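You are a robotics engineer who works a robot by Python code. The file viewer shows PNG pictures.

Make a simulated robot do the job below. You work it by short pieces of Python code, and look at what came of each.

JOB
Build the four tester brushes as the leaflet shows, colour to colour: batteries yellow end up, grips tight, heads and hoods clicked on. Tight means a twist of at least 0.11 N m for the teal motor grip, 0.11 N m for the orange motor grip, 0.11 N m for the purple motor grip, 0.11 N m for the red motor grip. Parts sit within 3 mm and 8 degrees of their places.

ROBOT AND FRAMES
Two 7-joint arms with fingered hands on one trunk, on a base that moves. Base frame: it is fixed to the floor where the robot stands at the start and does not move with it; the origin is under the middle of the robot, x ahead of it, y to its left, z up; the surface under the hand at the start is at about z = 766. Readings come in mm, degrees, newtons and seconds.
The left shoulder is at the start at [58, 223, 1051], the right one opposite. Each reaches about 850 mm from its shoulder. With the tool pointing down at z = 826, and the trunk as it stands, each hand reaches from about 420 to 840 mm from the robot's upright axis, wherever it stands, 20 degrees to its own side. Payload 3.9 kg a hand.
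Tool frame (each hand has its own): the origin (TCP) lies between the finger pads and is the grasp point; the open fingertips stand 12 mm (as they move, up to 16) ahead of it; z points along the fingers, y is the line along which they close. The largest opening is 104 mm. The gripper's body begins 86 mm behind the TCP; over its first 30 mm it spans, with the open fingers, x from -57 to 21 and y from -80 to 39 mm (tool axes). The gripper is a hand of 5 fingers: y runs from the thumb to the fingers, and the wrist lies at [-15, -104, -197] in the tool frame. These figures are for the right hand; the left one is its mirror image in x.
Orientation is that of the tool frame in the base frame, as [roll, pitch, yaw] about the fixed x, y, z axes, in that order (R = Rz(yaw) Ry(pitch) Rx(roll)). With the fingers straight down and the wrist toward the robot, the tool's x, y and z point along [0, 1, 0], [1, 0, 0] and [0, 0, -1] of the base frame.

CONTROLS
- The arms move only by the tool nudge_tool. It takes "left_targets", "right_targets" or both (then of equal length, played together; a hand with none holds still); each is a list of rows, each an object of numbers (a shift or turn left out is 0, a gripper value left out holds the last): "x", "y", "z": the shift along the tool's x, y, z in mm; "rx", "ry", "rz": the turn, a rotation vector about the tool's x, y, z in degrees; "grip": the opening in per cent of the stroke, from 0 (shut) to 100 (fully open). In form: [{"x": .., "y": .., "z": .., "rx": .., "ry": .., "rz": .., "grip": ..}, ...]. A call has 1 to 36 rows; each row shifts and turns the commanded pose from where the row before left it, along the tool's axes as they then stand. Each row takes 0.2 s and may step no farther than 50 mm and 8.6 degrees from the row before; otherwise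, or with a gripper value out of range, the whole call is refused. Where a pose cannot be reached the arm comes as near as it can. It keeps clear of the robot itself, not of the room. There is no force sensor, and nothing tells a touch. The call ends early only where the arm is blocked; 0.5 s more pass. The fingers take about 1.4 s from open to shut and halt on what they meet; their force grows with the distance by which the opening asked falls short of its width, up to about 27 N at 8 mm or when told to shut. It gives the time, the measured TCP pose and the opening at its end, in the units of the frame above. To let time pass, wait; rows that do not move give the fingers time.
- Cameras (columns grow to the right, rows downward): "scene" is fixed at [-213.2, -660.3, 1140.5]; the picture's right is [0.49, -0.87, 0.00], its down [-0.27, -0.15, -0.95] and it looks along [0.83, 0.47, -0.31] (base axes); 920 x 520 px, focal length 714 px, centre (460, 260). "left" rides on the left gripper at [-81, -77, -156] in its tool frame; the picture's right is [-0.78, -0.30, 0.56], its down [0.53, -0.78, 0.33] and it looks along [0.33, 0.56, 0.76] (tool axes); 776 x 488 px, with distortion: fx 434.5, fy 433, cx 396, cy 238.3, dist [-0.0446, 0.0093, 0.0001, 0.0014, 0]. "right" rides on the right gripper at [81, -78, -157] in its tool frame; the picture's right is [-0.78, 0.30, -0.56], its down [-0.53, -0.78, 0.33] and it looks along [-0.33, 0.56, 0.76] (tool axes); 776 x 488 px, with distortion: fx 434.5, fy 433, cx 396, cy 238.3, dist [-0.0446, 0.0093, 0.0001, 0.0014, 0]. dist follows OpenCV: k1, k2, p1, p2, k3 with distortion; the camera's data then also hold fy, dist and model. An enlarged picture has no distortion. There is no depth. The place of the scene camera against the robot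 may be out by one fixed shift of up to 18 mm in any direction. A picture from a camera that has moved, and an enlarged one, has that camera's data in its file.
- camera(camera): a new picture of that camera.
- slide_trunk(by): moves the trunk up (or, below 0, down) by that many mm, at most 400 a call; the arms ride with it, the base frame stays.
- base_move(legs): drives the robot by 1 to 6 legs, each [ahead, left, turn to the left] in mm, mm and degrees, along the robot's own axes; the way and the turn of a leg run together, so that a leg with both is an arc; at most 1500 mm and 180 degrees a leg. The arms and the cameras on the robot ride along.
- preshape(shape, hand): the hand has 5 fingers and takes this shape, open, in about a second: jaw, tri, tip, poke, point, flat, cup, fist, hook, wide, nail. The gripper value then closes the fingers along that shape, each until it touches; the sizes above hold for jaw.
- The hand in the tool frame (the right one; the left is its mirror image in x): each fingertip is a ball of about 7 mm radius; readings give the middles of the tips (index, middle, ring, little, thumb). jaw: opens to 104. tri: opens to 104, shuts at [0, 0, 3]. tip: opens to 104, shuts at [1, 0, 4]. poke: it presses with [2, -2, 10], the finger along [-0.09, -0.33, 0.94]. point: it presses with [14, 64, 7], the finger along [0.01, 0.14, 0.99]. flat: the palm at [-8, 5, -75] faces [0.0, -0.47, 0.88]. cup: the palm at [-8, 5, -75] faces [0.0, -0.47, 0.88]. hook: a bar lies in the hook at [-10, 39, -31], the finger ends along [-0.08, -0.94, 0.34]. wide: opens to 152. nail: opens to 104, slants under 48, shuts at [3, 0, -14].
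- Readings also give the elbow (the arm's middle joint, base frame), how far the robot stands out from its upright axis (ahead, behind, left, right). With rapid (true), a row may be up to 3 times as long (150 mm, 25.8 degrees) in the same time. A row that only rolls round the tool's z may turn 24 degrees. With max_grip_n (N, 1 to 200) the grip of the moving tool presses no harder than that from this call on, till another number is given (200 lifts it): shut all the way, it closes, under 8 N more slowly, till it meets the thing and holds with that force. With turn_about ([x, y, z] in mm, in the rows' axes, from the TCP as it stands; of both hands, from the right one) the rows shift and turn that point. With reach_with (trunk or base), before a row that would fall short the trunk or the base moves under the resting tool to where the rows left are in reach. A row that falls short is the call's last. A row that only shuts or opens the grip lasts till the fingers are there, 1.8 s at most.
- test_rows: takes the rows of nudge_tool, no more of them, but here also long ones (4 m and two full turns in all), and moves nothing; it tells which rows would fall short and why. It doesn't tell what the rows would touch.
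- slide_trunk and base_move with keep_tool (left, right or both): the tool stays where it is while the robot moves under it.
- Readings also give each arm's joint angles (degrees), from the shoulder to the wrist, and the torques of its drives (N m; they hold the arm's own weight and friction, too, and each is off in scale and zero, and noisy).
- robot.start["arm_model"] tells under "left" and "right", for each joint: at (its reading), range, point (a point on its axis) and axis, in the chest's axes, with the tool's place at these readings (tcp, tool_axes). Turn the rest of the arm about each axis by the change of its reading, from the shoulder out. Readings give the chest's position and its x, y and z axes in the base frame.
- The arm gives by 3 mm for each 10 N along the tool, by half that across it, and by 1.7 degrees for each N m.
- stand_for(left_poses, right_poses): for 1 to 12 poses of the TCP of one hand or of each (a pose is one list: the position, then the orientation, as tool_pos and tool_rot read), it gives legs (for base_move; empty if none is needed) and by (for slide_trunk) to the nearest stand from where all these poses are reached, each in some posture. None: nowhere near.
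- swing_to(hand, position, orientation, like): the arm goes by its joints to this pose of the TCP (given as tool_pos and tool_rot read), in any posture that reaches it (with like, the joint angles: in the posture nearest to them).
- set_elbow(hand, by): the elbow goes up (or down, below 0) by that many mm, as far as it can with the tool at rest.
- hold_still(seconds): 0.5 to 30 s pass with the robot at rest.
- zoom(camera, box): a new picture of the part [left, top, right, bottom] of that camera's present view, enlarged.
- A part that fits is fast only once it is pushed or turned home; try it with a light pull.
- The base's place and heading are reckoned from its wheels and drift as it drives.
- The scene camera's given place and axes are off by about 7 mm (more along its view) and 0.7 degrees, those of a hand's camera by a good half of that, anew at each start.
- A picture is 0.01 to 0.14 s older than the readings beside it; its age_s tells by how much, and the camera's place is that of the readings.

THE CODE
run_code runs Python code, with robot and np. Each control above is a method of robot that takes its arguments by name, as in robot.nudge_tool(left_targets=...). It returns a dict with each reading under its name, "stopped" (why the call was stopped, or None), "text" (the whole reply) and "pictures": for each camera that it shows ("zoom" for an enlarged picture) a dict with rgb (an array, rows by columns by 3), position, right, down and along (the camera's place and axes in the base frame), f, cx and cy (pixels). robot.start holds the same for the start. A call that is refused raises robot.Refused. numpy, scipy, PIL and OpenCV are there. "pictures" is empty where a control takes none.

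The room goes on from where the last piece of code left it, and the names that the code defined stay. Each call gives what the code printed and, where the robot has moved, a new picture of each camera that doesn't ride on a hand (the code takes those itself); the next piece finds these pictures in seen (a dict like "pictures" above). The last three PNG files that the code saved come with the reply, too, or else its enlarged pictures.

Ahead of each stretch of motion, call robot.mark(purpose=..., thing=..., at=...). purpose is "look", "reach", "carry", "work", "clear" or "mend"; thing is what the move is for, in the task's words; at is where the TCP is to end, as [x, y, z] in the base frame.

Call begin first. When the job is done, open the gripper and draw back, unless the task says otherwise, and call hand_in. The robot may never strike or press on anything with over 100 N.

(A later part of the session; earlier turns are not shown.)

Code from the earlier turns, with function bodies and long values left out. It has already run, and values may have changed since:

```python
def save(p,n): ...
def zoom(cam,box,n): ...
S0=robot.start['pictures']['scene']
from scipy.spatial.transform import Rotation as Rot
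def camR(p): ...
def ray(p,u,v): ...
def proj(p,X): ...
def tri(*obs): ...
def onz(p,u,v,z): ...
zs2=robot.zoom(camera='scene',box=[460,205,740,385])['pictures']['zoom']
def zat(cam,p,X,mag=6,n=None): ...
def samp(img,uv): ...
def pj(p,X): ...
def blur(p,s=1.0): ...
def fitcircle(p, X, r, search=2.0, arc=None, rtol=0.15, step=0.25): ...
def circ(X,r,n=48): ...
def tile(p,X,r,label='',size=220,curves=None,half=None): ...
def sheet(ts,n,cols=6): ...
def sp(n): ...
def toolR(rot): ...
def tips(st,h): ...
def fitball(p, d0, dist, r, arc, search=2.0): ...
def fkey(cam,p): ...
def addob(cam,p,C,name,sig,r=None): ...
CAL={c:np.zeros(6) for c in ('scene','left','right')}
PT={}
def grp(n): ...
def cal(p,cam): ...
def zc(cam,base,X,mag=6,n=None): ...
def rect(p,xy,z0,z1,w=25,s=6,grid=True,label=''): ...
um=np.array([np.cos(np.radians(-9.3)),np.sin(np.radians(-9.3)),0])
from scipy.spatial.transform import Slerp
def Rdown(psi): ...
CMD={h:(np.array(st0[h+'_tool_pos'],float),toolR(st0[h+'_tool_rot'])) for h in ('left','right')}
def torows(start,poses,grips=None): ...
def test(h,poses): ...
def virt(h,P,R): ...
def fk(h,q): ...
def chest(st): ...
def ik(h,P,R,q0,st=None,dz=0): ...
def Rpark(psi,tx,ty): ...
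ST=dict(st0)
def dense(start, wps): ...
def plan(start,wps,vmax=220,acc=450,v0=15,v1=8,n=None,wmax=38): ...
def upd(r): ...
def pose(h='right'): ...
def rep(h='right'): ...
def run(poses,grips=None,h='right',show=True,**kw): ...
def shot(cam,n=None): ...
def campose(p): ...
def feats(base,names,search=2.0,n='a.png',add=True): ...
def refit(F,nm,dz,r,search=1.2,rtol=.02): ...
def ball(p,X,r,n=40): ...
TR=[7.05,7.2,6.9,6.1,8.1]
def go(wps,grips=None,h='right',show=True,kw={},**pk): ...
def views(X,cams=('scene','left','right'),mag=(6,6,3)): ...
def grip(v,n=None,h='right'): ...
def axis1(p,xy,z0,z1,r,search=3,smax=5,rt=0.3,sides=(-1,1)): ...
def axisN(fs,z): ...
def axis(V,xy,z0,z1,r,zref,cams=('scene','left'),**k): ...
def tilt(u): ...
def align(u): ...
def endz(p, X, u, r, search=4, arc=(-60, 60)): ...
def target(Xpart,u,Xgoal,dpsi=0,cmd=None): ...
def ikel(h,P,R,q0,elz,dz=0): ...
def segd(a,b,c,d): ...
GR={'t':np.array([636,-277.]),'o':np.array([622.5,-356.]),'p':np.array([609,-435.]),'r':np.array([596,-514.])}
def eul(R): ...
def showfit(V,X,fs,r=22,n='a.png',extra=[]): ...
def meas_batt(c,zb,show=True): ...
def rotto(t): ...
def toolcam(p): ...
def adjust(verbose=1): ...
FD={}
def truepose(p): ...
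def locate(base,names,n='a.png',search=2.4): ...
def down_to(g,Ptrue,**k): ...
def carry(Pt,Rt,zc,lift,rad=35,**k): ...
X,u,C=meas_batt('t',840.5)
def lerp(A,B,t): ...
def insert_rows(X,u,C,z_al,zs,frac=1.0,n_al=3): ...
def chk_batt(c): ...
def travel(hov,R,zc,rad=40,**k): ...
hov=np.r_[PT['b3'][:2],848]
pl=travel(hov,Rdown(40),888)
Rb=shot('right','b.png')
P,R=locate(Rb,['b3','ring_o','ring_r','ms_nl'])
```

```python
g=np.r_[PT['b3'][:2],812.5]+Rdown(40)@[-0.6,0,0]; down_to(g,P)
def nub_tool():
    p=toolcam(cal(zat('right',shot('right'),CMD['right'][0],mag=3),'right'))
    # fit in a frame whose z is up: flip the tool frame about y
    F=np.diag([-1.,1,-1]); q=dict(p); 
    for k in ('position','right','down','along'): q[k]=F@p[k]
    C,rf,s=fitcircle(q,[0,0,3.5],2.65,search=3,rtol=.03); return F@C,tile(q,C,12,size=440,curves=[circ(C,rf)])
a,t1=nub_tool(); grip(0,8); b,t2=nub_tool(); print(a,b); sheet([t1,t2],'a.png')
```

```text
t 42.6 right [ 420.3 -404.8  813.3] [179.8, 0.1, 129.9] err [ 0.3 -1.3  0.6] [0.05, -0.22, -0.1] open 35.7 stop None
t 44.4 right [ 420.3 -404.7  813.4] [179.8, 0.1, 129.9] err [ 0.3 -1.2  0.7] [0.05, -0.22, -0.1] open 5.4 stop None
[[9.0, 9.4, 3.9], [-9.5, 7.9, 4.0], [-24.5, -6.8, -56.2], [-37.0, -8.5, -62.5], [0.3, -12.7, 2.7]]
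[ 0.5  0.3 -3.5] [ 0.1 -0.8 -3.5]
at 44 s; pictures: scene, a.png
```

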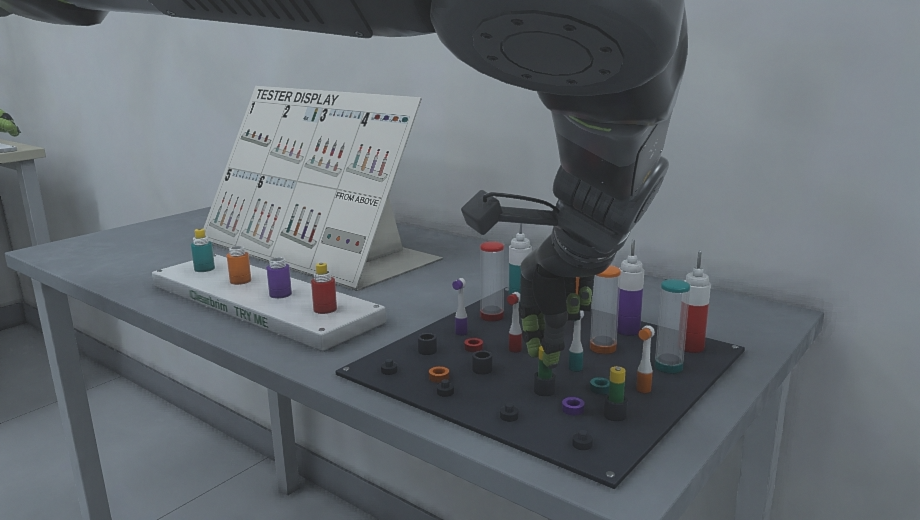

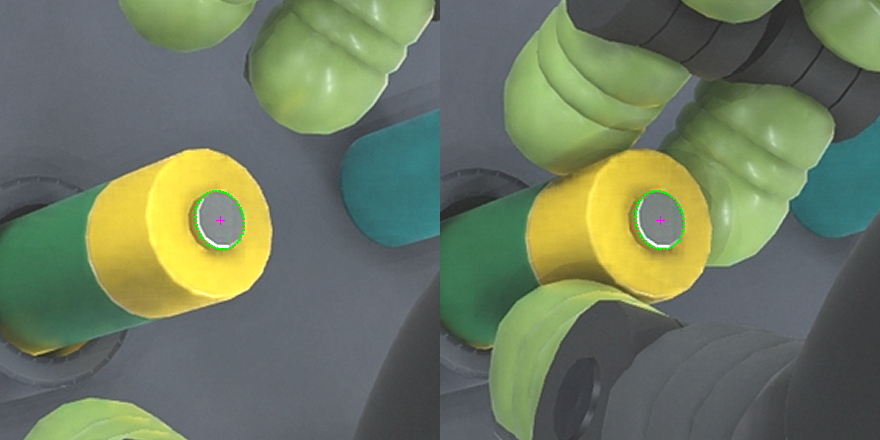

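```python
Pt=np.r_[PT['cup_o'][:2]-[0.3,0.8],887.]
pl=carry(Pt,Rdown(40),915,28)
robot.mark(purpose='carry',thing='third battery to the orange base',at=[*Pt[:2],846]); run(pl); print(ST['right_fingertips'],ST['right_joint angles'])
X,u,C=meas_batt('o',840.5)
```

```text
t 48.7 right [487.8  90.6 887.6] [179.9, 0.1, 129.9] err [-0.1 -0.2  0.6] [-0.01, -0.14, -0.1] open 4.8 stop None
[[8.5, 8.9, 4.0], [-9.4, 7.1, 4.6], [-24.8, -3.7, -65.6], [-37.2, -5.9, -71.3], [0.3, -12.7, 2.7]] [78.2, 13.5, -91.8, 90.2, 51.0, -57.0, 46.3]
battery [486.4  92.5 841.5] tilt [0.81, -0.3] cup [488.9  92.2 833.8] off [-2.48, 0.34, 7.75] [([-0.0, 0.8, 7.0], 5.1), ([-0.0, -0.45, 6.95], 4.6), ([0.02, 0.0, 14.9], 4.3), ([-0.88, 0.0, 14.75], 3.5)]
at 49 s; pictures: scene, a.png
```

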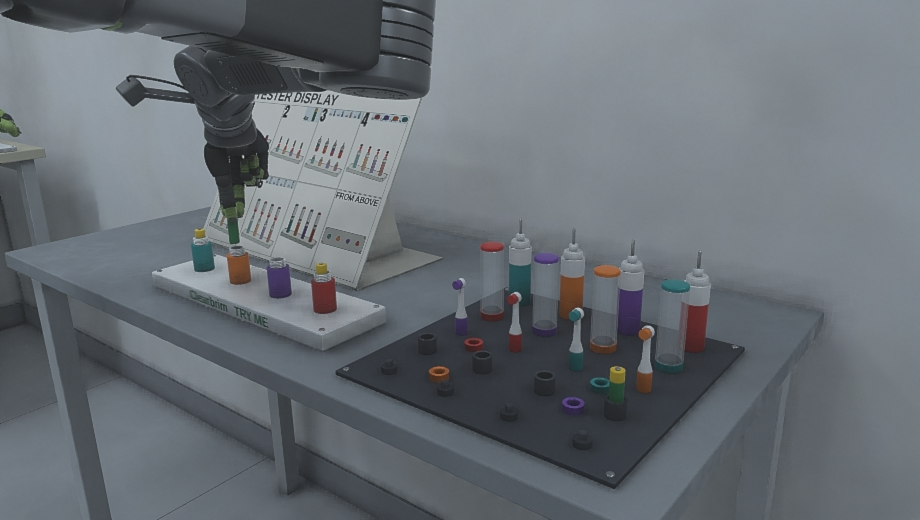

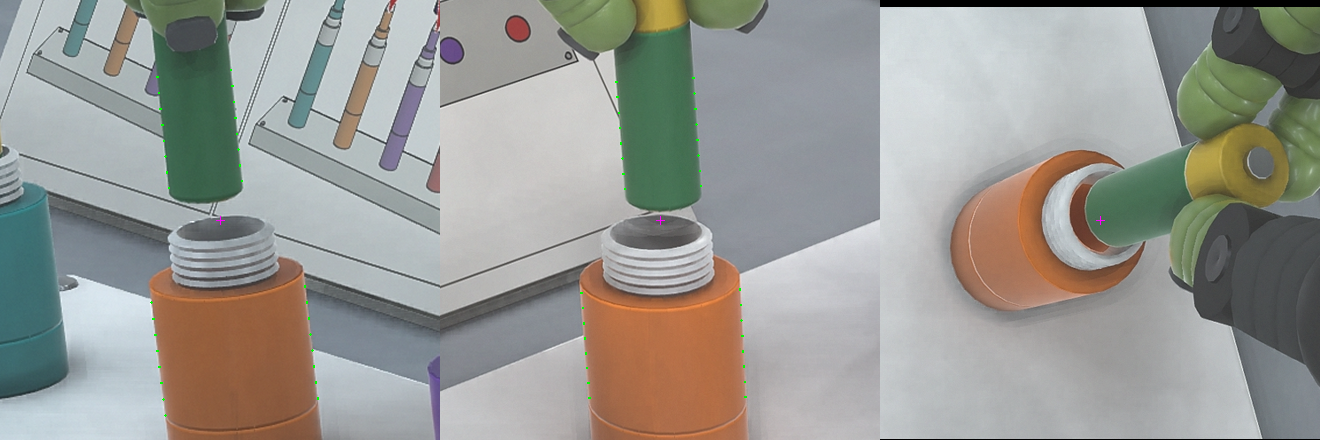

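```python
run(insert_rows(X,u,C,837.5,[835.5,833,830,825,817,808,801.5,799])); chk_batt('o')
```

```text
t 51.2 right [489.2  89.9 845.4] [179.4, 0.7, 130.0] err [-0.6 -0.8  0.9] [0.15, -0.1, 0.01] open 4.7 stop None
[[8.3, 10.0, 4.1], [-9.4, 7.1, 4.6], [-24.8, -3.7, -65.6], [-37.2, -5.9, -71.3], [0.3, -12.7, 2.7]]
at 51 s; pictures: scene, a.png
```

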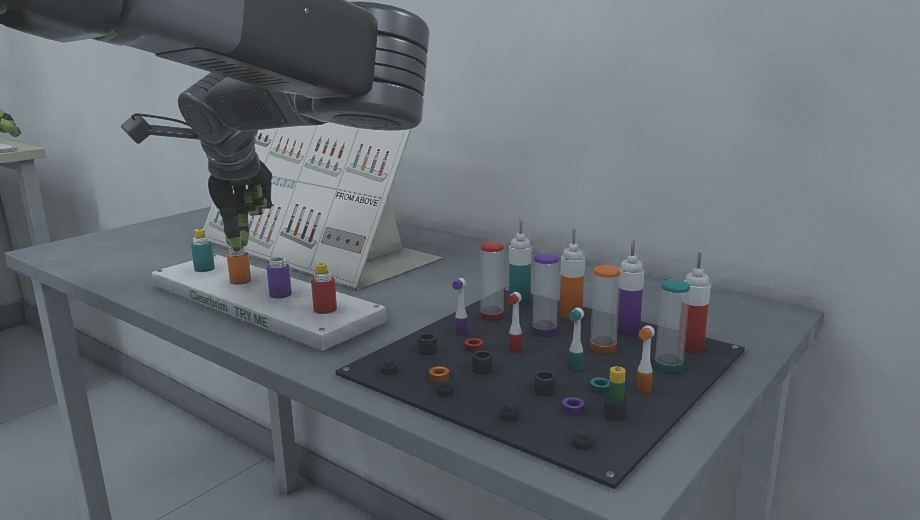

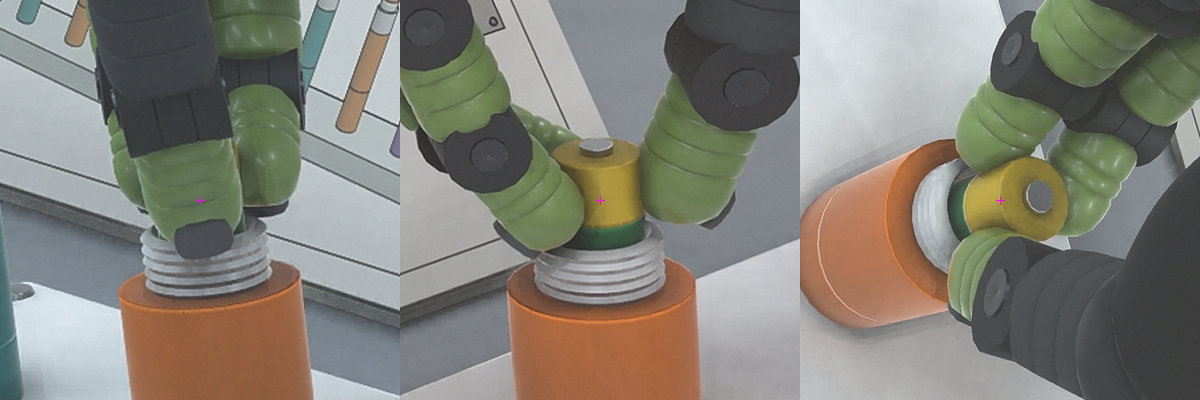

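```python
robot.mark(purpose='clear',thing='third battery',at=(CMD['right'][0]+[0,0,40]).tolist())
grip(33)
hov=np.r_[PT['b4'][:2],848]; pl=travel(hov,Rdown(40),888)
robot.mark(purpose='reach',thing='fourth battery',at=[*hov[:2],812.5]); run(pl); print(ST['right_joint angles'],ST['right_elbow'])
Rb=shot('right','b.png')
P,R=locate(Rb,['b4','ring_o','ring_r','ring_p'])
```

```text
t 52.8 right [489.6  89.9 844.9] [179.4, 0.7, 129.9] err [-0.2 -0.8  0.4] [0.15, -0.1, -0.09] open 33.6 stop None
[[8.5, 24.2, 4.5], [-8.2, 24.1, 4.1], [-24.5, -7.2, -56.2], [-35.9, -8.9, -61.5], [-0.1, -25.0, 2.1]]
t 57.3 right [ 406.9 -482.5  849.5] [179.8, 0.3, 130.0] err [-0.8  0.   1.5] [-0.1, -0.35, 0.0] open 33.6 stop None
[68.9, 85.5, -91.4, 87.0, 124.4, -40.5, -60.3] [60.7, -547.8, 1170.6]
cost 22.8 {'scene': [0.77, 7.52, 22.86, -0.36, 0.01, 0.83], 'left': [2.14, 0.4, -9.97, 0.02, -0.21, 0.53], 'right': [-0.37, -1.71, 1.13, -0.29, -0.01, -0.03]}
bad [('scene', 'tip', np.float64(1.6))]
true [ 407.6 -481.7  848.7] cmd [ 407.7 -482.5  848. ] err [-0.11, 0.79, 0.74] [-0.07, -0.42, -0.02]
at 57 s; pictures: scene, b.png, a.png
```

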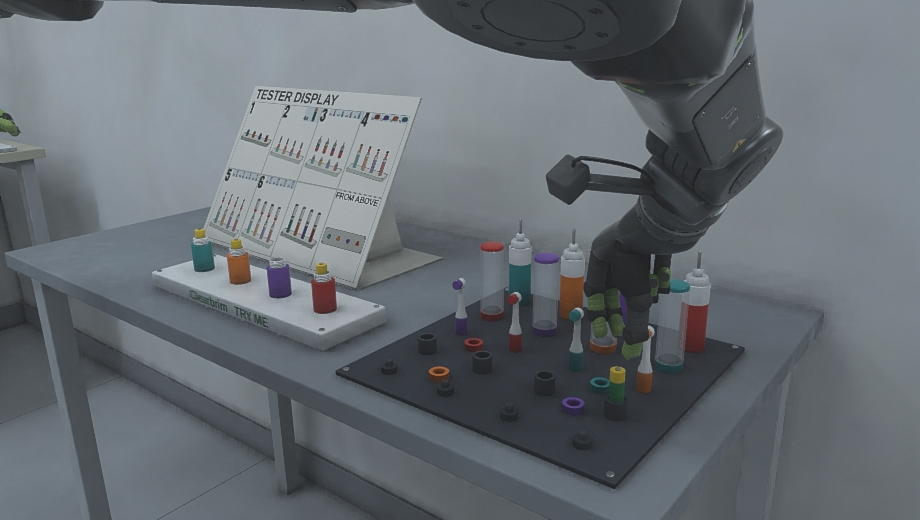

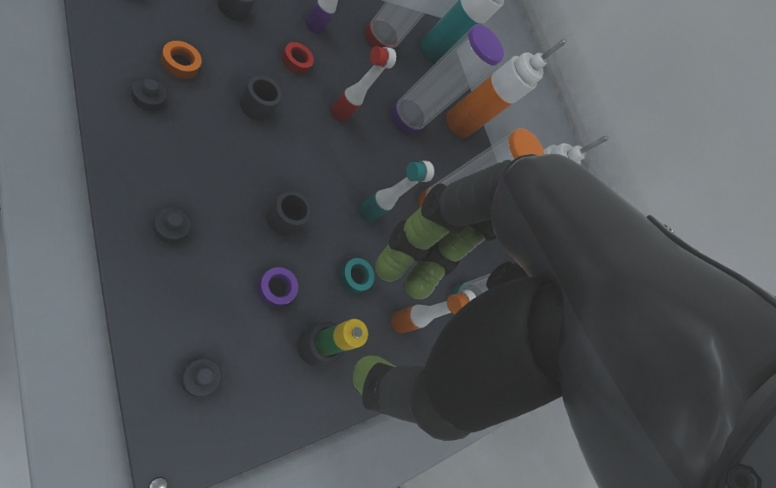

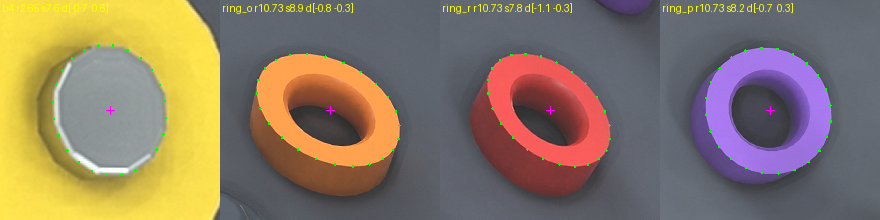

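```python
def calf(p):
    q=cal(p,p['cam']); d=CAL[p['cam']]+FD.get(fkey(p['cam'],p),np.zeros(6)); R=q['R0']@Rot.from_rotvec(np.radians(d[3:])).as_matrix()
    q['position']=q['pos0']+q['R0']@d[:3]; q['right'],q['down'],q['along']=R.T; return q
cS=cal(S0,'scene'); ts=[]
for c in 'to':
    X=np.r_[GR[c],860]; zr=calf(zc('right',Rb,X,mag=4)); zs=zc('scene',S0,X) if c=='t' else cal(zs2,'scene')
    fs=[axis1(p,X,866,880,2.0,smax=0,search=2.5) for p in (zs,zr)]; A,_=axisN(fs,873); print(c,A,[(f['q'].round(2),f['s']) for f in fs]); ts+=[tile(f['p'],X,18,curves=f['edges']) for f in fs]
sheet(ts,'b.png')
for c,g_ in GR.items():
    f=axis1(cal(zs2,'scene'),g_,866,880,2.0,smax=0,search=2.5); print(c,f['q'].round(2),f['e'].round(2).tolist())
print('grid',[ (PT[b]+um*204)[:2].round(1).tolist() for b in ('b1','b2','b3','b4')], np.degrees(np.arctan2(*(PT['b1']-PT['b4'])[:2])))
g=np.r_[PT['b4'][:2],812.5]+Rdown(40)@[-0.4,0,0]; down_to(g,P)
grip(0,8); b,t2=nub_tool(); print(b); sheet([t2],'a.png')
```

```text
t [ 636.  -277.1  873. ] [(array([0.1, 0. , 1.9]), np.float32(3.17222)), (array([0.1, 0. , 2. ]), np.float32(0.6516899))]
o [ 618.5 -357.5  873. ] [(array([0.1, 0. , 1.9]), np.float32(3.1630025)), (array([0.1, 0. , 1.9]), np.float32(2.5029573))]
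t [-0.  0.  2.] [0.41, -0.91, 0.0]
o [0.1 0.  1.9] [0.34, -0.94, 0.0]
p [0.1 0.  1.9] [0.26, -0.97, 0.0]
r [-0.1  0.   1.9] [0.17, -0.99, 0.0]
grid [[648.2, -278.6], [635.2, -357.5], [622.0, -436.5], [608.9, -515.4]] 9.430444578988048
t 58.4 right [ 407.5 -484.2  810.2] [179.8, 0.2, 129.9] err [-0.5 -0.7 -1.6] [-0.02, -0.28, -0.1] open 33.6 stop None
t 60.0 right [ 407.4 -484.3  810.4] [179.8, 0.3, 129.9] err [-0.6 -0.8 -1.4] [-0.1, -0.35, -0.1] open 5.1 stop None
[[8.3, 11.1, 3.8], [-9.1, 10.1, 2.8], [-25.5, -6.7, -57.0], [-36.3, -7.5, -64.4], [-1.6, -9.6, 3.1]]
[-0.1  2.8 -3.5]
at 60 s; pictures: scene, b.png, a.png
```

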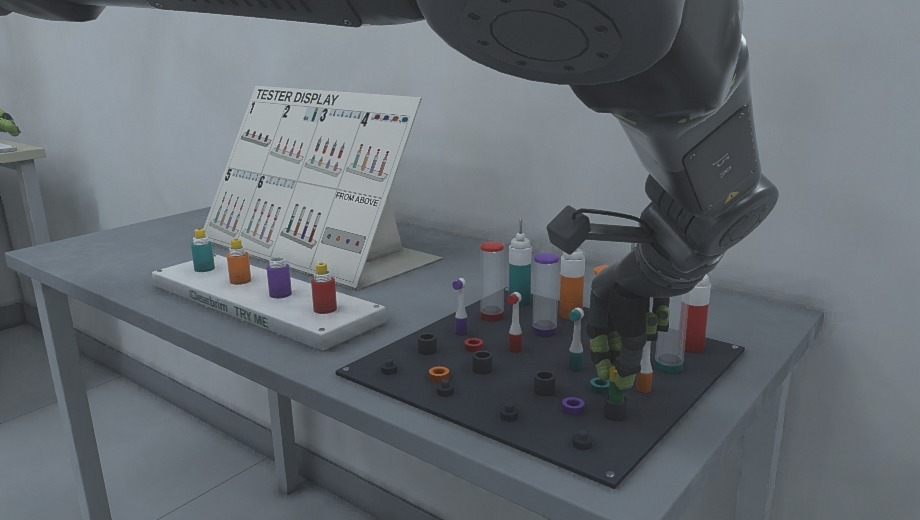

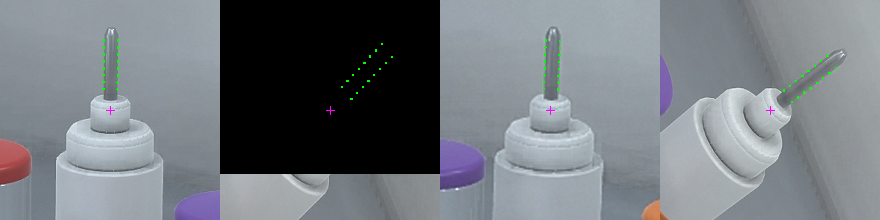

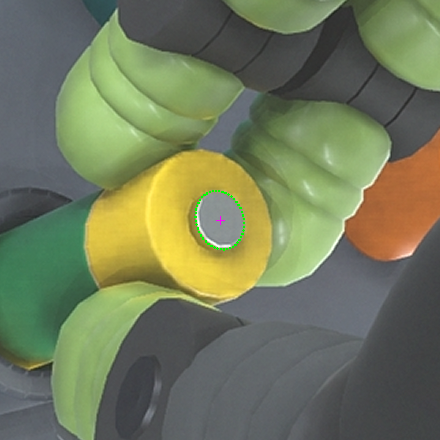

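```python
Pt=np.r_[PT['cup_p'][:2]-[0.5,1.5],886.]
pl=carry(Pt,Rdown(40),914,28)
robot.mark(purpose='carry',thing='fourth battery to the purple base',at=[*Pt[:2],845]); run(pl); print(ST['right_fingertips'],ST['right_joint angles'])
X,u,C=meas_batt('p',840.7)
```

```text
t 64.5 right [472.9   0.1 885.2] [179.9, 0.0, 129.9] err [-0.3 -1.4 -0.8] [0.06, -0.08, -0.1] open 5.1 stop None
[[10.2, 9.7, 3.4], [-9.1, 9.1, 4.2], [-25.5, -4.2, -66.2], [-36.6, -5.9, -70.6], [0.1, -10.2, 3.3]] [78.8, 29.2, -93.3, 103.2, 51.5, -54.3, 44.8]
battery [472.2   2.3 839.5] tilt [2.26, 3.14] cup [474.2   3.6 833.8] off [-1.94, -1.36, 5.75] [([-0.0, -0.65, 7.0], 5.4), ([-0.13, -3.6, 7.1], 3.3), ([-0.08, 0.0, 14.8], 4.3), ([-0.7, 0.0, 14.8], 3.6)]
at 65 s; pictures: scene, a.png
```

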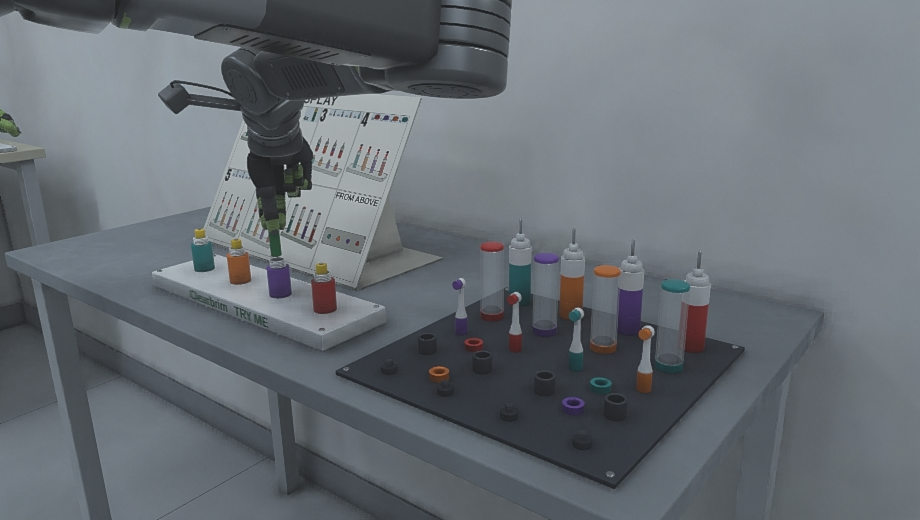

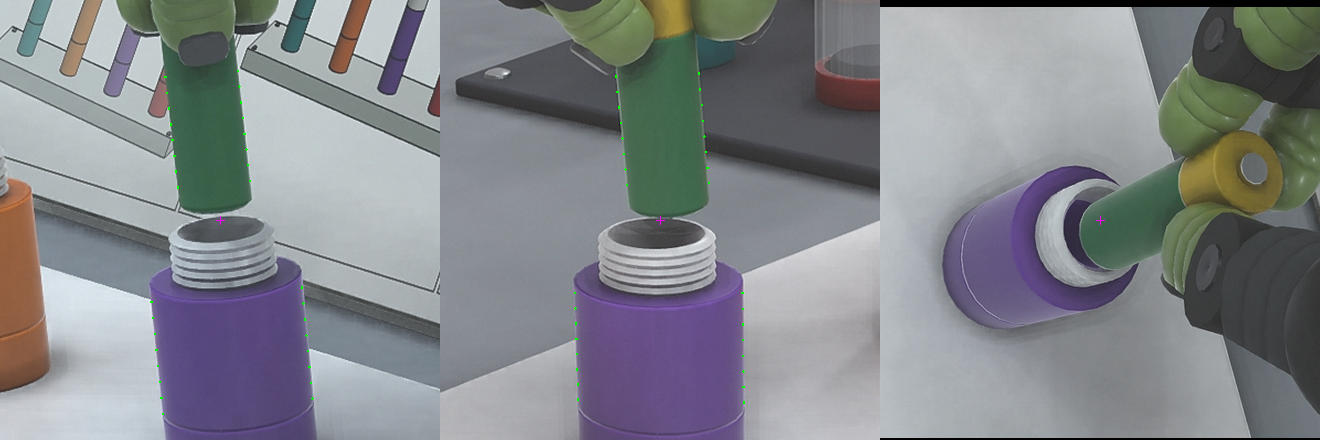

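```python
run(insert_rows(X,u,C,837.5,[835.5,833,830,825,817,808,802,799.8])); chk_batt('p')
```

```text
t 67.2 right [473.   -0.3 847.7] [176.5, -0.9, 130.0] err [-0.3 -0.7  1.6] [-0.2, 0.16, -0.03] open 4.6 stop None
[[8.6, 9.6, 3.0], [-8.7, 8.3, 2.3], [-25.5, -4.2, -66.2], [-36.6, -5.9, -70.6], [0.3, -11.0, 2.8]]
at 67 s; pictures: scene, a.png
```

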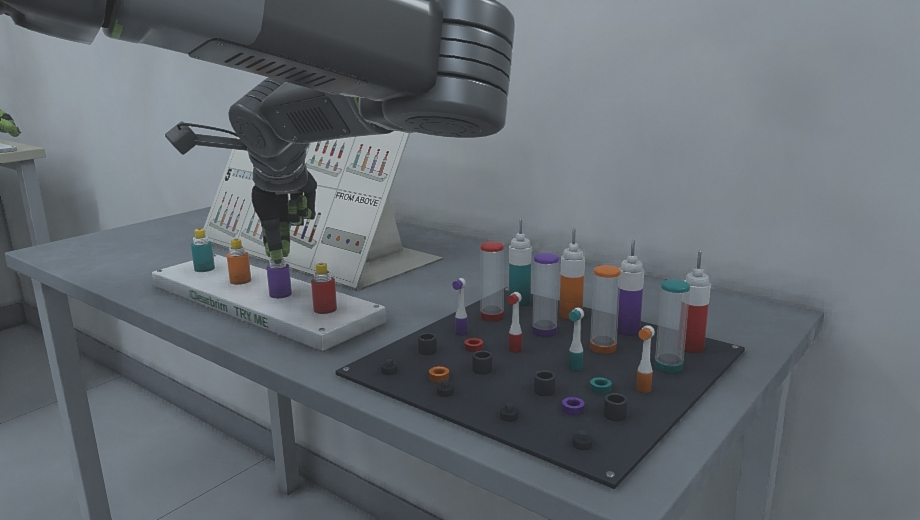

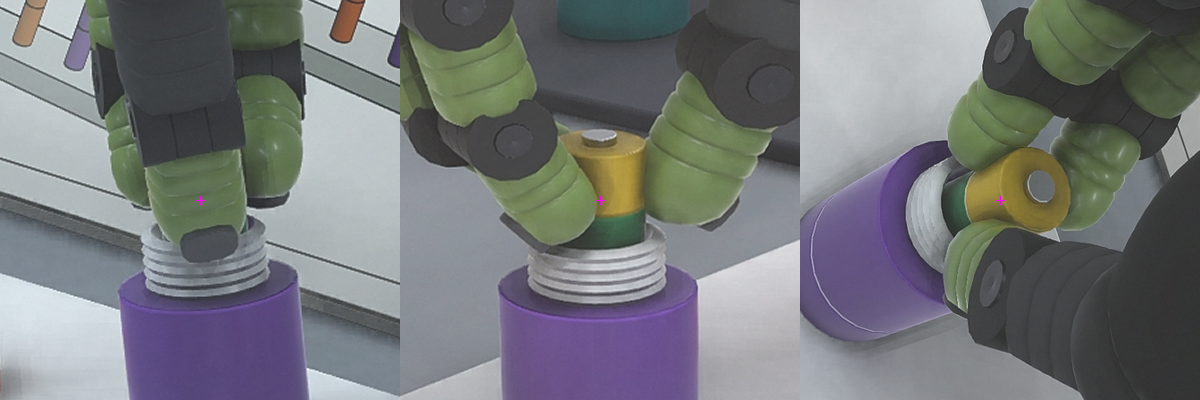

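```python
def leave(opening,n=3):
    P0,R0c=CMD['right']; run([(P0+[0,0,0.1*(i+1)],R0c) for i in range(n)],{0:opening},show=False)
def leave_and(plfun,opening,n=3,**kw):
    P0,R0c=CMD['right']; pre=[(P0+[0,0,0.05*(i+1)],R0c) for i in range(n)]
    return run(pre+plfun,{0:opening},**kw)
GR={c:(PT[b]+um*191.3)[:2] for c,b in zip('topr',('b1','b2','b3','b4'))}; print(GR)
hov=np.r_[GR['t'],902]; pl=travel(hov,Rdown(40),915,rad=45)
robot.mark(purpose='reach',thing='teal motor grip',at=[*hov[:2],835]); leave_and(pl,48); print(ST['right_joint angles'],ST['right_elbow'],ST['right_fingertips'])
Rb=shot('right','b.png'); Lb=shot('left')
sheet([rect(zc('left',Lb,PT['cup_'+c]),PT['cup_'+c],820,855,w=18) for c in 'topr'],'a.png')
```

```text
{'t': array([ 635.7, -276.5]), 'o': array([ 622.6, -355.4]), 'p': array([ 609.5, -434.4]), 'r': array([ 596.4, -513.3])}
t 71.7 right [ 635.6 -279.1  901.3] [-179.8, 0.1, 130.0] err [-0.1 -2.6 -0.7] [-0.21, 0.09, -0.0] open 49.5 stop None
[78.6, 41.2, -82.7, 58.0, 100.4, -50.6, -30.9] [273.2, -423.4, 1135.4] [[9.1, 33.1, 3.5], [-7.8, 32.4, 4.6], [-25.2, -7.5, -55.7], [-35.9, -8.6, -62.2], [0.7, -32.4, 3.4]]
at 72 s; pictures: scene, b.png, a.png
```

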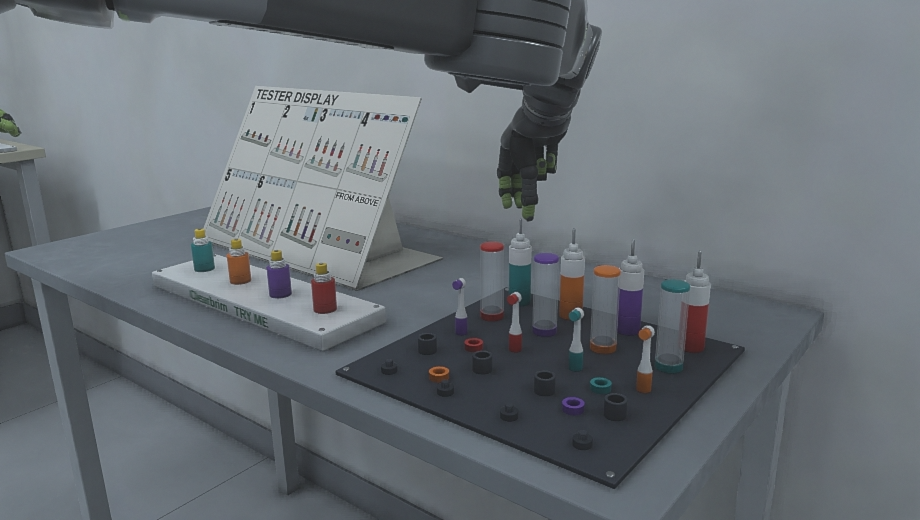

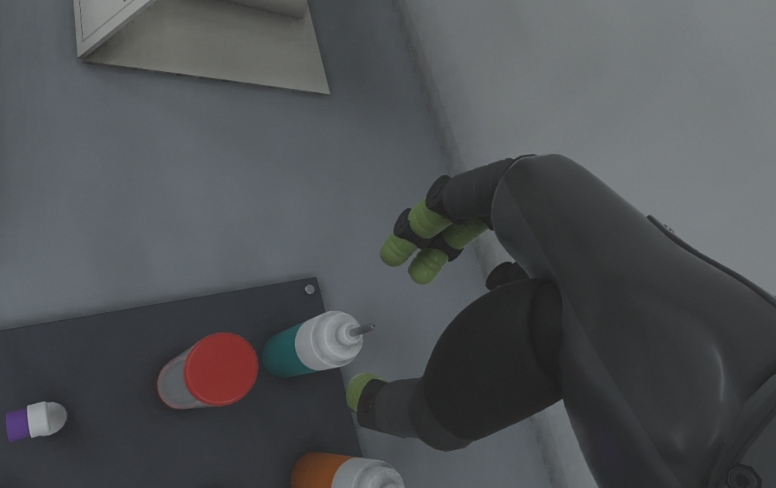

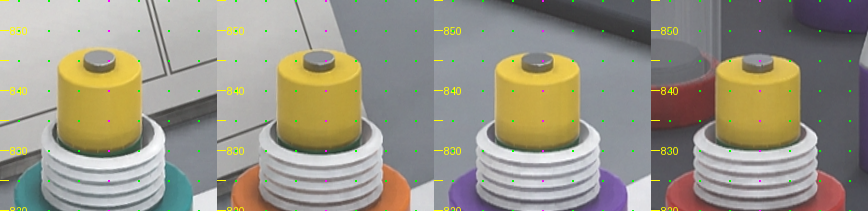

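```python
def aim(base,xy,z,r,arc=None,search=3,mag=5,rtol=0.0):
    zp=zc('right',base,np.r_[xy[:2],z],mag=mag); C,rf,s=fitcircle(zp,np.r_[xy[:2],z],r,search=search,arc=arc,rtol=rtol)
    P,R=campose(zp); off=(C-P)[:2]; print('circle',C.round(2),round(rf,2),round(s,1),'tcp',P.round(2),'offset',off.round(2).tolist())
    return off,tile(zp,C,r,size=400,curves=[circ(C,rf)]),P
off,t1,P=aim(Rb,GR['t'],823,14.9,arc=(-80,80)); sheet([t1],'a.png')
zs=zc('scene',S0,np.r_[GR['t'],885]); zl=zc('left',Lb,np.r_[GR['t'],885]); T=tips(ST,'right')
sheet([tile(p,np.r_[GR['t'],885],28,size=500,curves=[ball(p,T[i],TR[i]) for i in (0,1,4)]+[circ(np.r_[GR['t'],823],14.9)]) for p in (zs,zl)],'b.png')
```

```text
circle [ 636.  -278.6  823. ] 14.9 7.8 tcp [ 635.5 -278.2  901.3] offset [0.53, -0.4]
at 72 s; pictures: a.png, b.png
```

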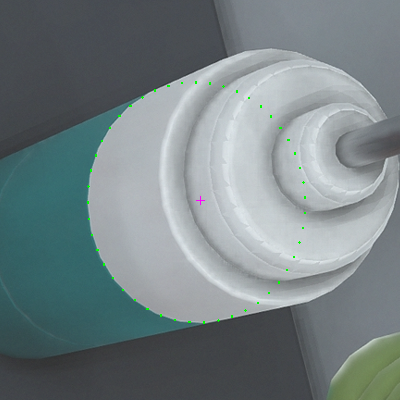

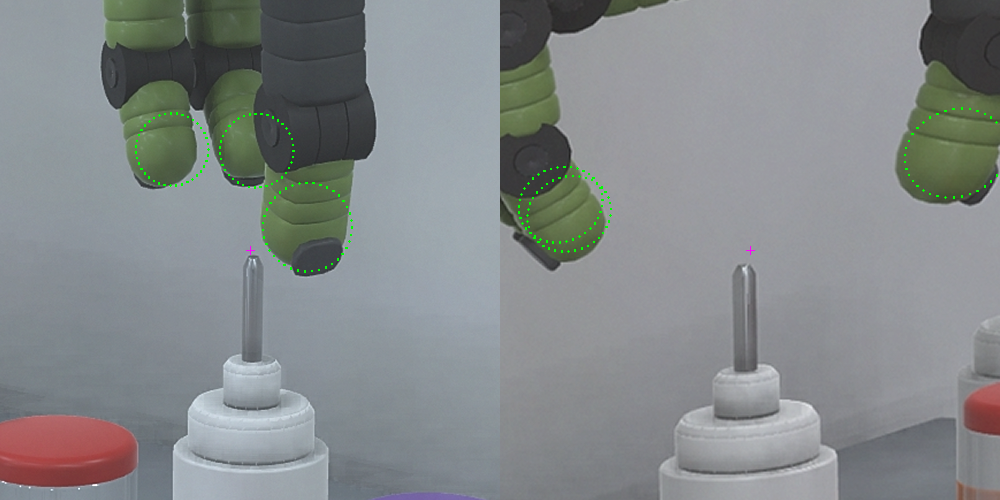

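```python
P0=CMD['right'][0]; g=np.r_[P0[:2]+[0.4,0.0],835.5]
go([(g,None)],vmax=130,acc=280)
grip(0,12)
V=views(g-[0,0,8],mag=(6,6,2.5)); sheet([tile(p,g-[0,0,0],36,size=440,curves=[]) for p in V.values()],'a.png')
```

```text
t 73.0 right [ 635.6 -277.2  836.4] [-179.8, 0.2, 130.0] err [-0.5 -0.7  0.9] [-0.28, 0.02, -0.0] open 49.5 stop None
t 74.6 right [ 635.8 -277.5  836.5] [-179.8, 0.2, 130.0] err [-0.3 -1.   1. ] [-0.28, 0.02, -0.0] open 23.7 stop None
[[8.9, 17.8, 3.9], [-9.0, 18.7, 3.6], [-24.3, -6.8, -57.5], [-35.9, -8.0, -64.2], [0.0, -19.6, 3.9]]
at 75 s; pictures: scene, a.png
```

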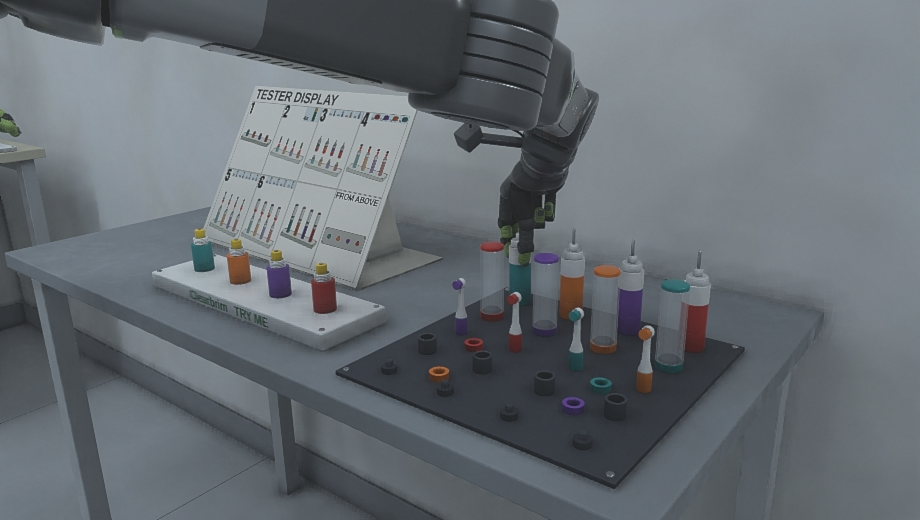

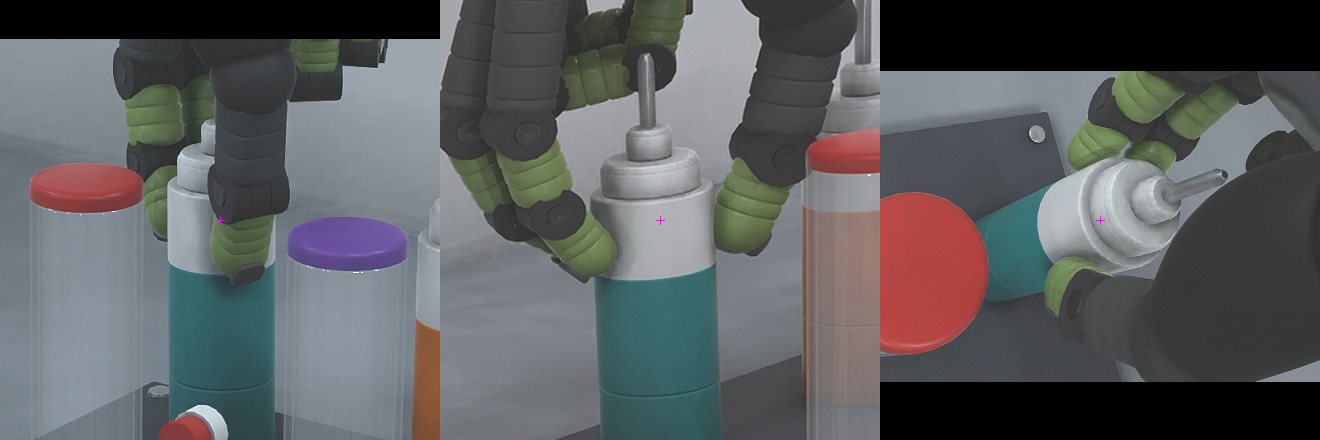

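```python
def carry2(Pt,Rt,zc,lift,via=None,rad=35,**k):
    P0=CMD['right'][0]; Pt=np.array(Pt,float)
    wps=[(P0+[0,0,lift],CMD['right'][1],0.01),(np.r_[P0[:2],zc],None,rad)]+([(np.r_[via,zc],None,120)] if via is not None else [])+[(np.r_[Pt[:2],zc],Rt,min(rad,zc-Pt[2])),(Pt,None)]
    pl=plan(CMD['right'],wps,**{**dict(acc=350,v0=10),**k}); t=test('right',pl)
    if 'every row' not in t['text']: print(t['text']); raise Exception('reach')
    return pl
Pt=np.r_[PT['cup_t'][:2],921.]
pl=carry2(Pt,Rdown(98),948,40,via=(530,-130)); print(len(pl))
robot.mark(purpose='carry',thing='teal motor grip to the teal base',at=[*Pt[:2],900]); r=run(pl); print(r['text'])
def meas_grip(c,zb,show=True,search=4,zspan=(4,45)):
    cup=PT['cup_'+c]; ctr=np.r_[cup[:2],zb+2]; V=views(ctr,mag=(5,4,2.5))
    X,u,fs=axis(V,cup,zb+zspan[0],zb+zspan[1],14.85,zb,search=search,rt=.2); zz=[endz(V[k],X,u,14.7,search=2.5) for k in ('scene','left')]; X[2]=np.mean(zz)
    C,uc,fc=axis(V,cup,796,818,14.85,833.8,smax=0,rt=.2)
    zs=[endz(V[k],np.r_[C[:2],793.6],np.array([0,0,1.]),14.9,search=2.5) for k in ('scene','left')]
    print('grip',X.round(2),np.round(zz,1),'seam',np.round(zs,1),'tilt',tilt(u),'cup',C.round(2),'off',np.round((X-C),2).tolist(),[round(float(f['s']),1) for f in fs+fc])
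    if show: showfit(V,ctr,fs+fc,r=33)
    return X,u,C
X,u,C=meas_grip('t',851)
```

```text
17
t 78.4 right [503.1 178.  920.4] [-179.8, 0.2, -172.0] err [ 0.4 -2.1 -0.6] [-0.17, -0.23, -0.0] open 23.0 stop None
clock: 78.4
left_tool_pos: [341.6, 413.3, 963.9]
left_tool_rot: [136.1, 27.4, 48.7]
left_opening: 103.9
left_shape: jaw
left_fingertips: [[-6.4, 57.4, 3.2], [10.9, 58.7, 4.1], [27.7, 59.6, 0.9], [42.6, 57.4, -18.7], [-0.3, -59.6, 1.7]]
left_joint angles: [136.8, 120.4, -142.5, 98.3, 152.6, -55.3, -66.0]
left_joint torques: [0.85, -6.12, 5.17, 2.14, 1.18, -0.21, -0.13]
left_elbow: [-76.3, 508.8, 1069.9]
right_tool_pos: [503.1, 178.0, 920.4]
right_tool_rot: [-179.8, 0.2, -172.0]
right_opening: 23.0
right_shape: tri
right_fingertips: [[8.9, 17.8, 3.9], [-9.0, 18.7, 3.6], [-24.1, -4.4, -66.5], [-36.9, -5.2, -69.4], [-0.4, -19.2, 3.6]]
right_joint angles: [80.9, -8.3, -83.6, 45.2, 105.2, -62.9, -52.4]
right_joint torques: [16.87, -1.26, 5.77, 1.36, 0.48, 0.52, 0.05]
right_elbow: [334.1, -155.9, 1135.9]
right joints allow a turn about the tool's z of: [120.0, -10.0]
trunk travel left (down, up): [-305.0, 86.0]
robot x, y, heading: [1.0, 3.1, -0.2]
stands out: [586.0, 364.0, 641.0, 282.0]
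chest position: [-21.4, 4.2, 1192.0]
chest axes: [[0.9996, -0.0001, -0.0284], [0.0, 1.0, -0.0027], [0.0284, 0.0027, 0.9996]]
grip [504.9 179.4 850.5] [850.9 850.2] seam [795.8 795.5] tilt [-1.63, 1.01] cup [503.3 180.8 833.8] off [1.63, -1.42, 16.75] [3.8, 3.5, 3.0, 3.5]
at 78 s; pictures: scene, a.png
```

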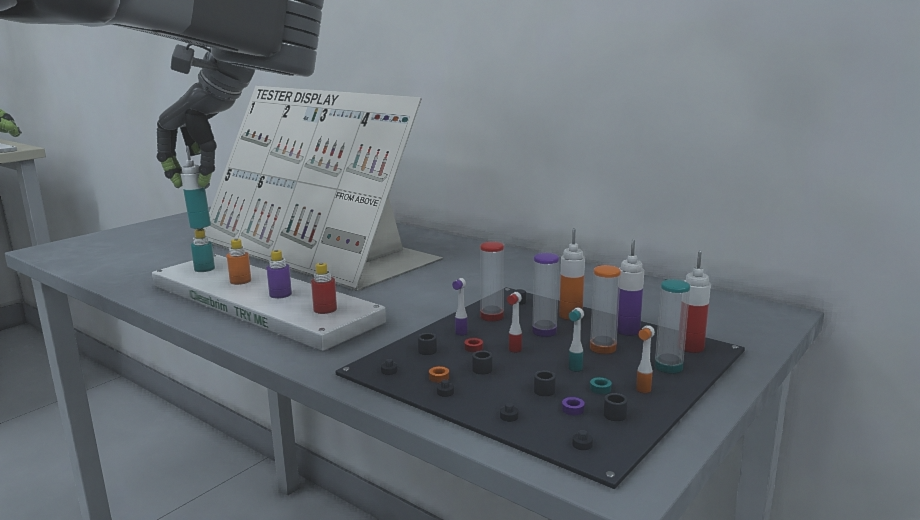

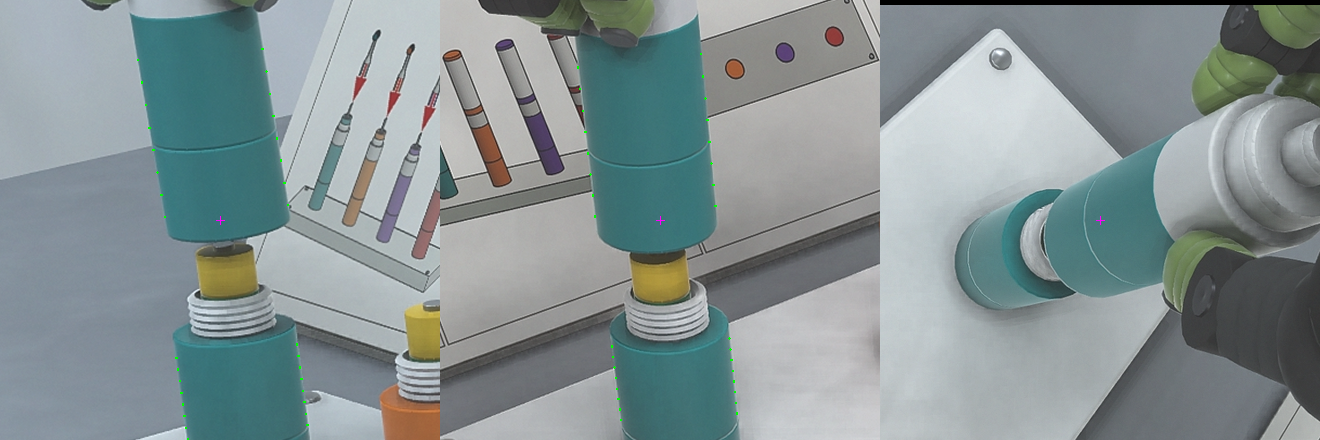

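```python
def meas_grip(c,zb,show=True,search=4,zspan=(4,45)):
    cup=PT['cup_'+c]; ctr=np.r_[cup[:2],zb+2]; V=views(ctr,mag=(5,4,2.5))
    X,u,fs=axis(V,cup,zb+zspan[0],zb+zspan[1],14.85,zb,search=search,rt=.2)
    C,uc,fc=axis(V,cup,798,818,14.85,833.8,smax=0,rt=.2)
    zs=np.array([endz(V[k],np.r_[C[:2],795.6],np.array([0,0,1.]),14.9,search=1.5) for k in ('scene','left')])
    zz=np.array([endz(V[k],X+u*23.2,u,14.85,search=SR) for k in ('scene','left')])-23.2
    zb_=np.array([endz(V[k],X+u*57,u,14.85,search=SR,arc=(-70,70)) for k in ('scene','left')])-57
    X=X+u*(np.mean(zz-zs+795.6)-X[2])
    print('grip',X.round(2),'seam',np.round(zz-zs+795.6,2).tolist(),'band',np.round(zb_-zs+795.6,2).tolist(),'cupseam',zs.round(2).tolist(),'tilt',tilt(u),'off',np.round((X-C),2).tolist(),[round(float(f['s']),1) for f in fs+fc])
    if show: showfit(V,ctr,fs+fc,r=33)
    global VV; VV=V
    return X,u,C
SR=3.5
run(insert_rows(X,u,C,846,[842.5,839,836.5,835.5]))
X,u,C=meas_grip('t',835.5,search=2)
print(ST['right_joint torques'])
```

```text
t 80.3 right [503.6 180.5 905. ] [178.9, -1.4, -171.9] err [ 0.5  0.2 -1. ] [-0.11, -0.09, 0.09] open 23.4 stop None
grip [503.4 182.2 835.5] seam [835.7, 835.3] band [835.8, 835.4] cupseam [795.8, 795.5] tilt [0.22, -0.21] off [0.03, 1.24, 1.7] [3.5, 3.5, 2.9, 3.6]
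[16.68, -2.3, 5.29, 1.25, 0.57, 0.44, 0.04]
at 80 s; pictures: scene, a.png
```

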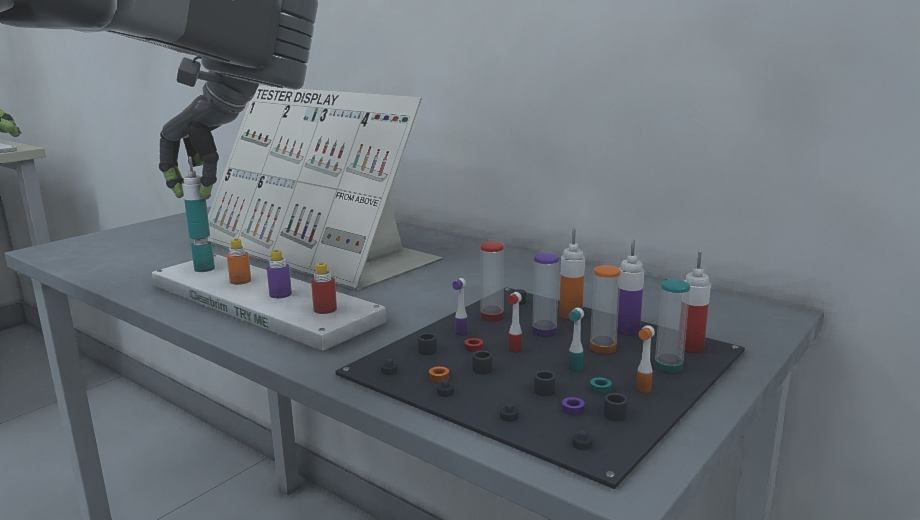

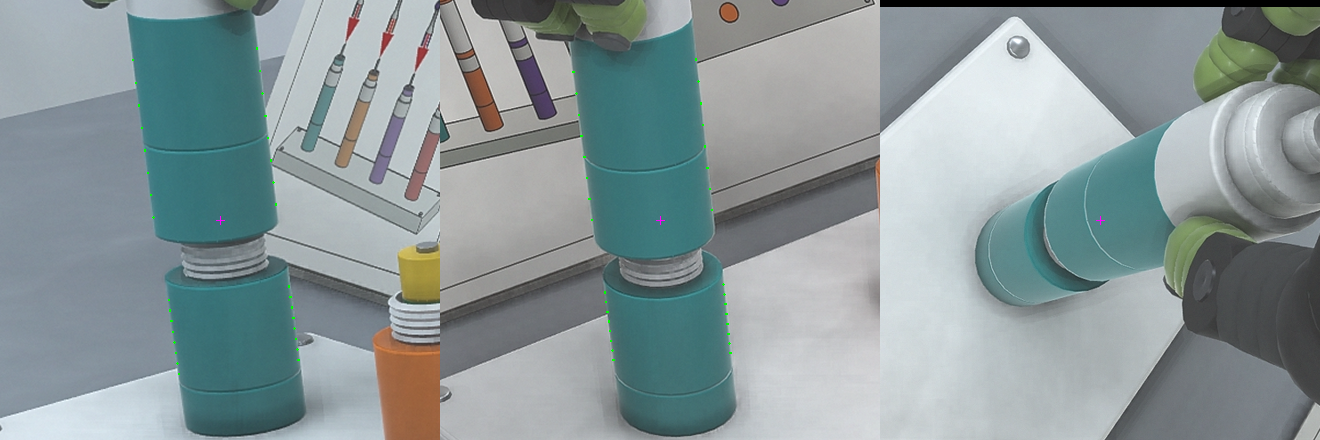

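```python
run(insert_rows(X,u,C,834.5,[833,831.5,830,829],frac=0,n_al=2))
X,u,C=meas_grip('t',830.5,search=2)
print(ST['right_joint torques'],ST['right_fingertips'])
```

```text
t 81.7 right [503.4 178.3 899.5] [178.9, -1.3, -171.9] err [ 0.3 -0.7  0. ] [-0.1, -0.19, 0.09] open 23.5 stop None
grip [503.4 180.7 830.5] seam [830.7, 830.3] band [830.8, 830.2] cupseam [795.8, 795.7] tilt [-0.15, 0.14] off [0.13, -0.13, -3.3] [3.4, 3.4, 2.9, 3.5]
[15.74, -1.23, 4.64, 1.68, 0.35, 0.42, 0.0] [[8.3, 16.8, 4.3], [-9.0, 18.7, 3.6], [-24.1, -4.4, -66.5], [-36.9, -5.2, -69.4], [-0.4, -19.2, 3.6]]
at 82 s; pictures: scene, a.png
```

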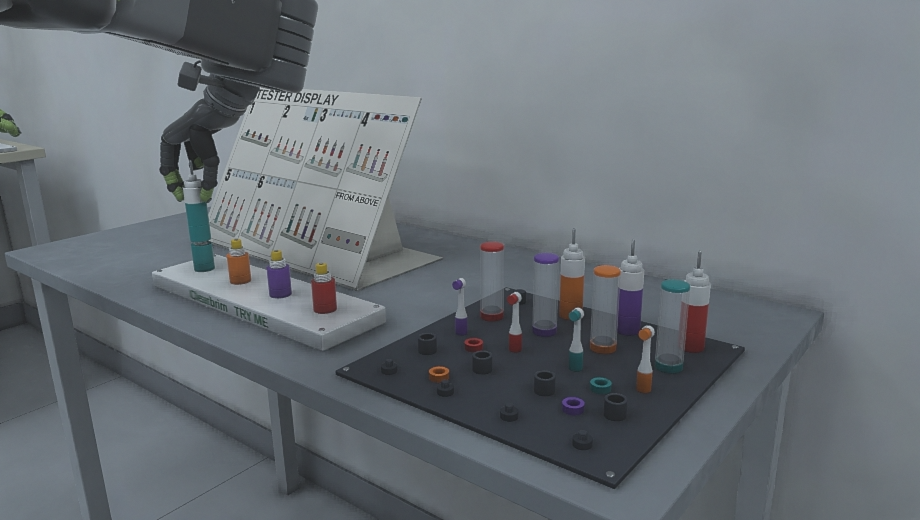

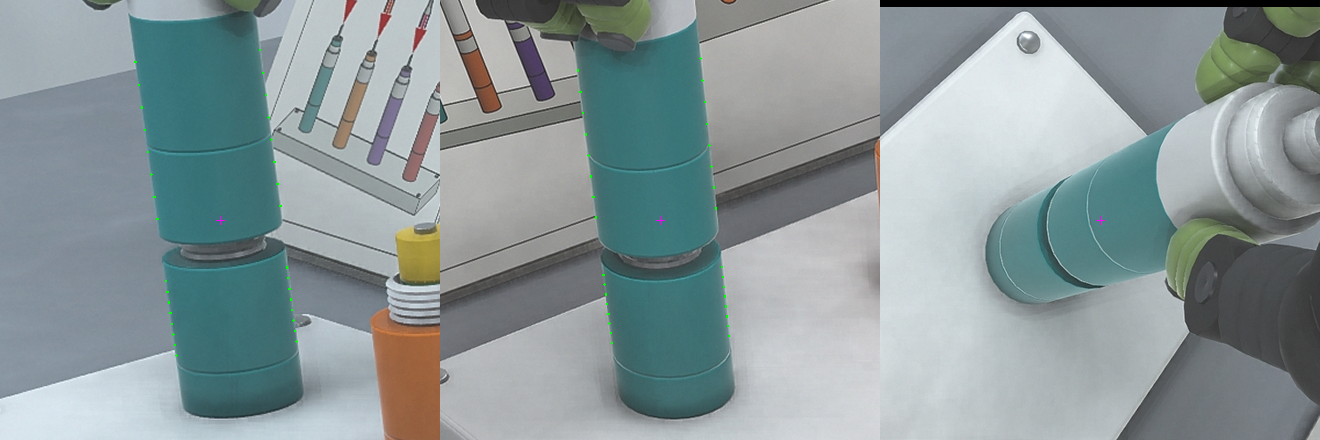

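```python
robot.mark(purpose='work',thing='screw the teal motor grip on',at=(CMD['right'][0]-[0,0,3]).tolist())
P0,R0c=CMD['right']; run([(P0-[0,0,1.2],R0c),(P0-[0,0,2.5],R0c)])
X,u,C=meas_grip('t',829.5,search=2,show=False)
print(ST['right_joint torques'],ST['right_fingertips'])
```

```text
t 82.3 right [503.3 178.3 899.1] [178.9, -1.3, -171.9] err [ 0.2 -0.7  2.1] [-0.1, -0.19, 0.09] open 23.6 stop None
grip [503.4 180.8 830.5] seam [830.6, 830.3] band [830.7, 830.3] cupseam [795.8, 795.6] tilt [-0.15, 0.14] off [0.1, -0.16, -3.35] [3.4, 3.2, 2.9, 3.3]
[14.07, -1.89, 3.7, 0.6, 0.02, 0.18, -0.09] [[8.3, 16.8, 4.3], [-9.2, 19.2, 3.5], [-24.1, -4.4, -66.5], [-36.9, -5.2, -69.4], [-0.4, -19.2, 3.6]]
at 82 s; pictures: scene, 316_zoom.png, 318_zoom.png, 320_zoom.png
```

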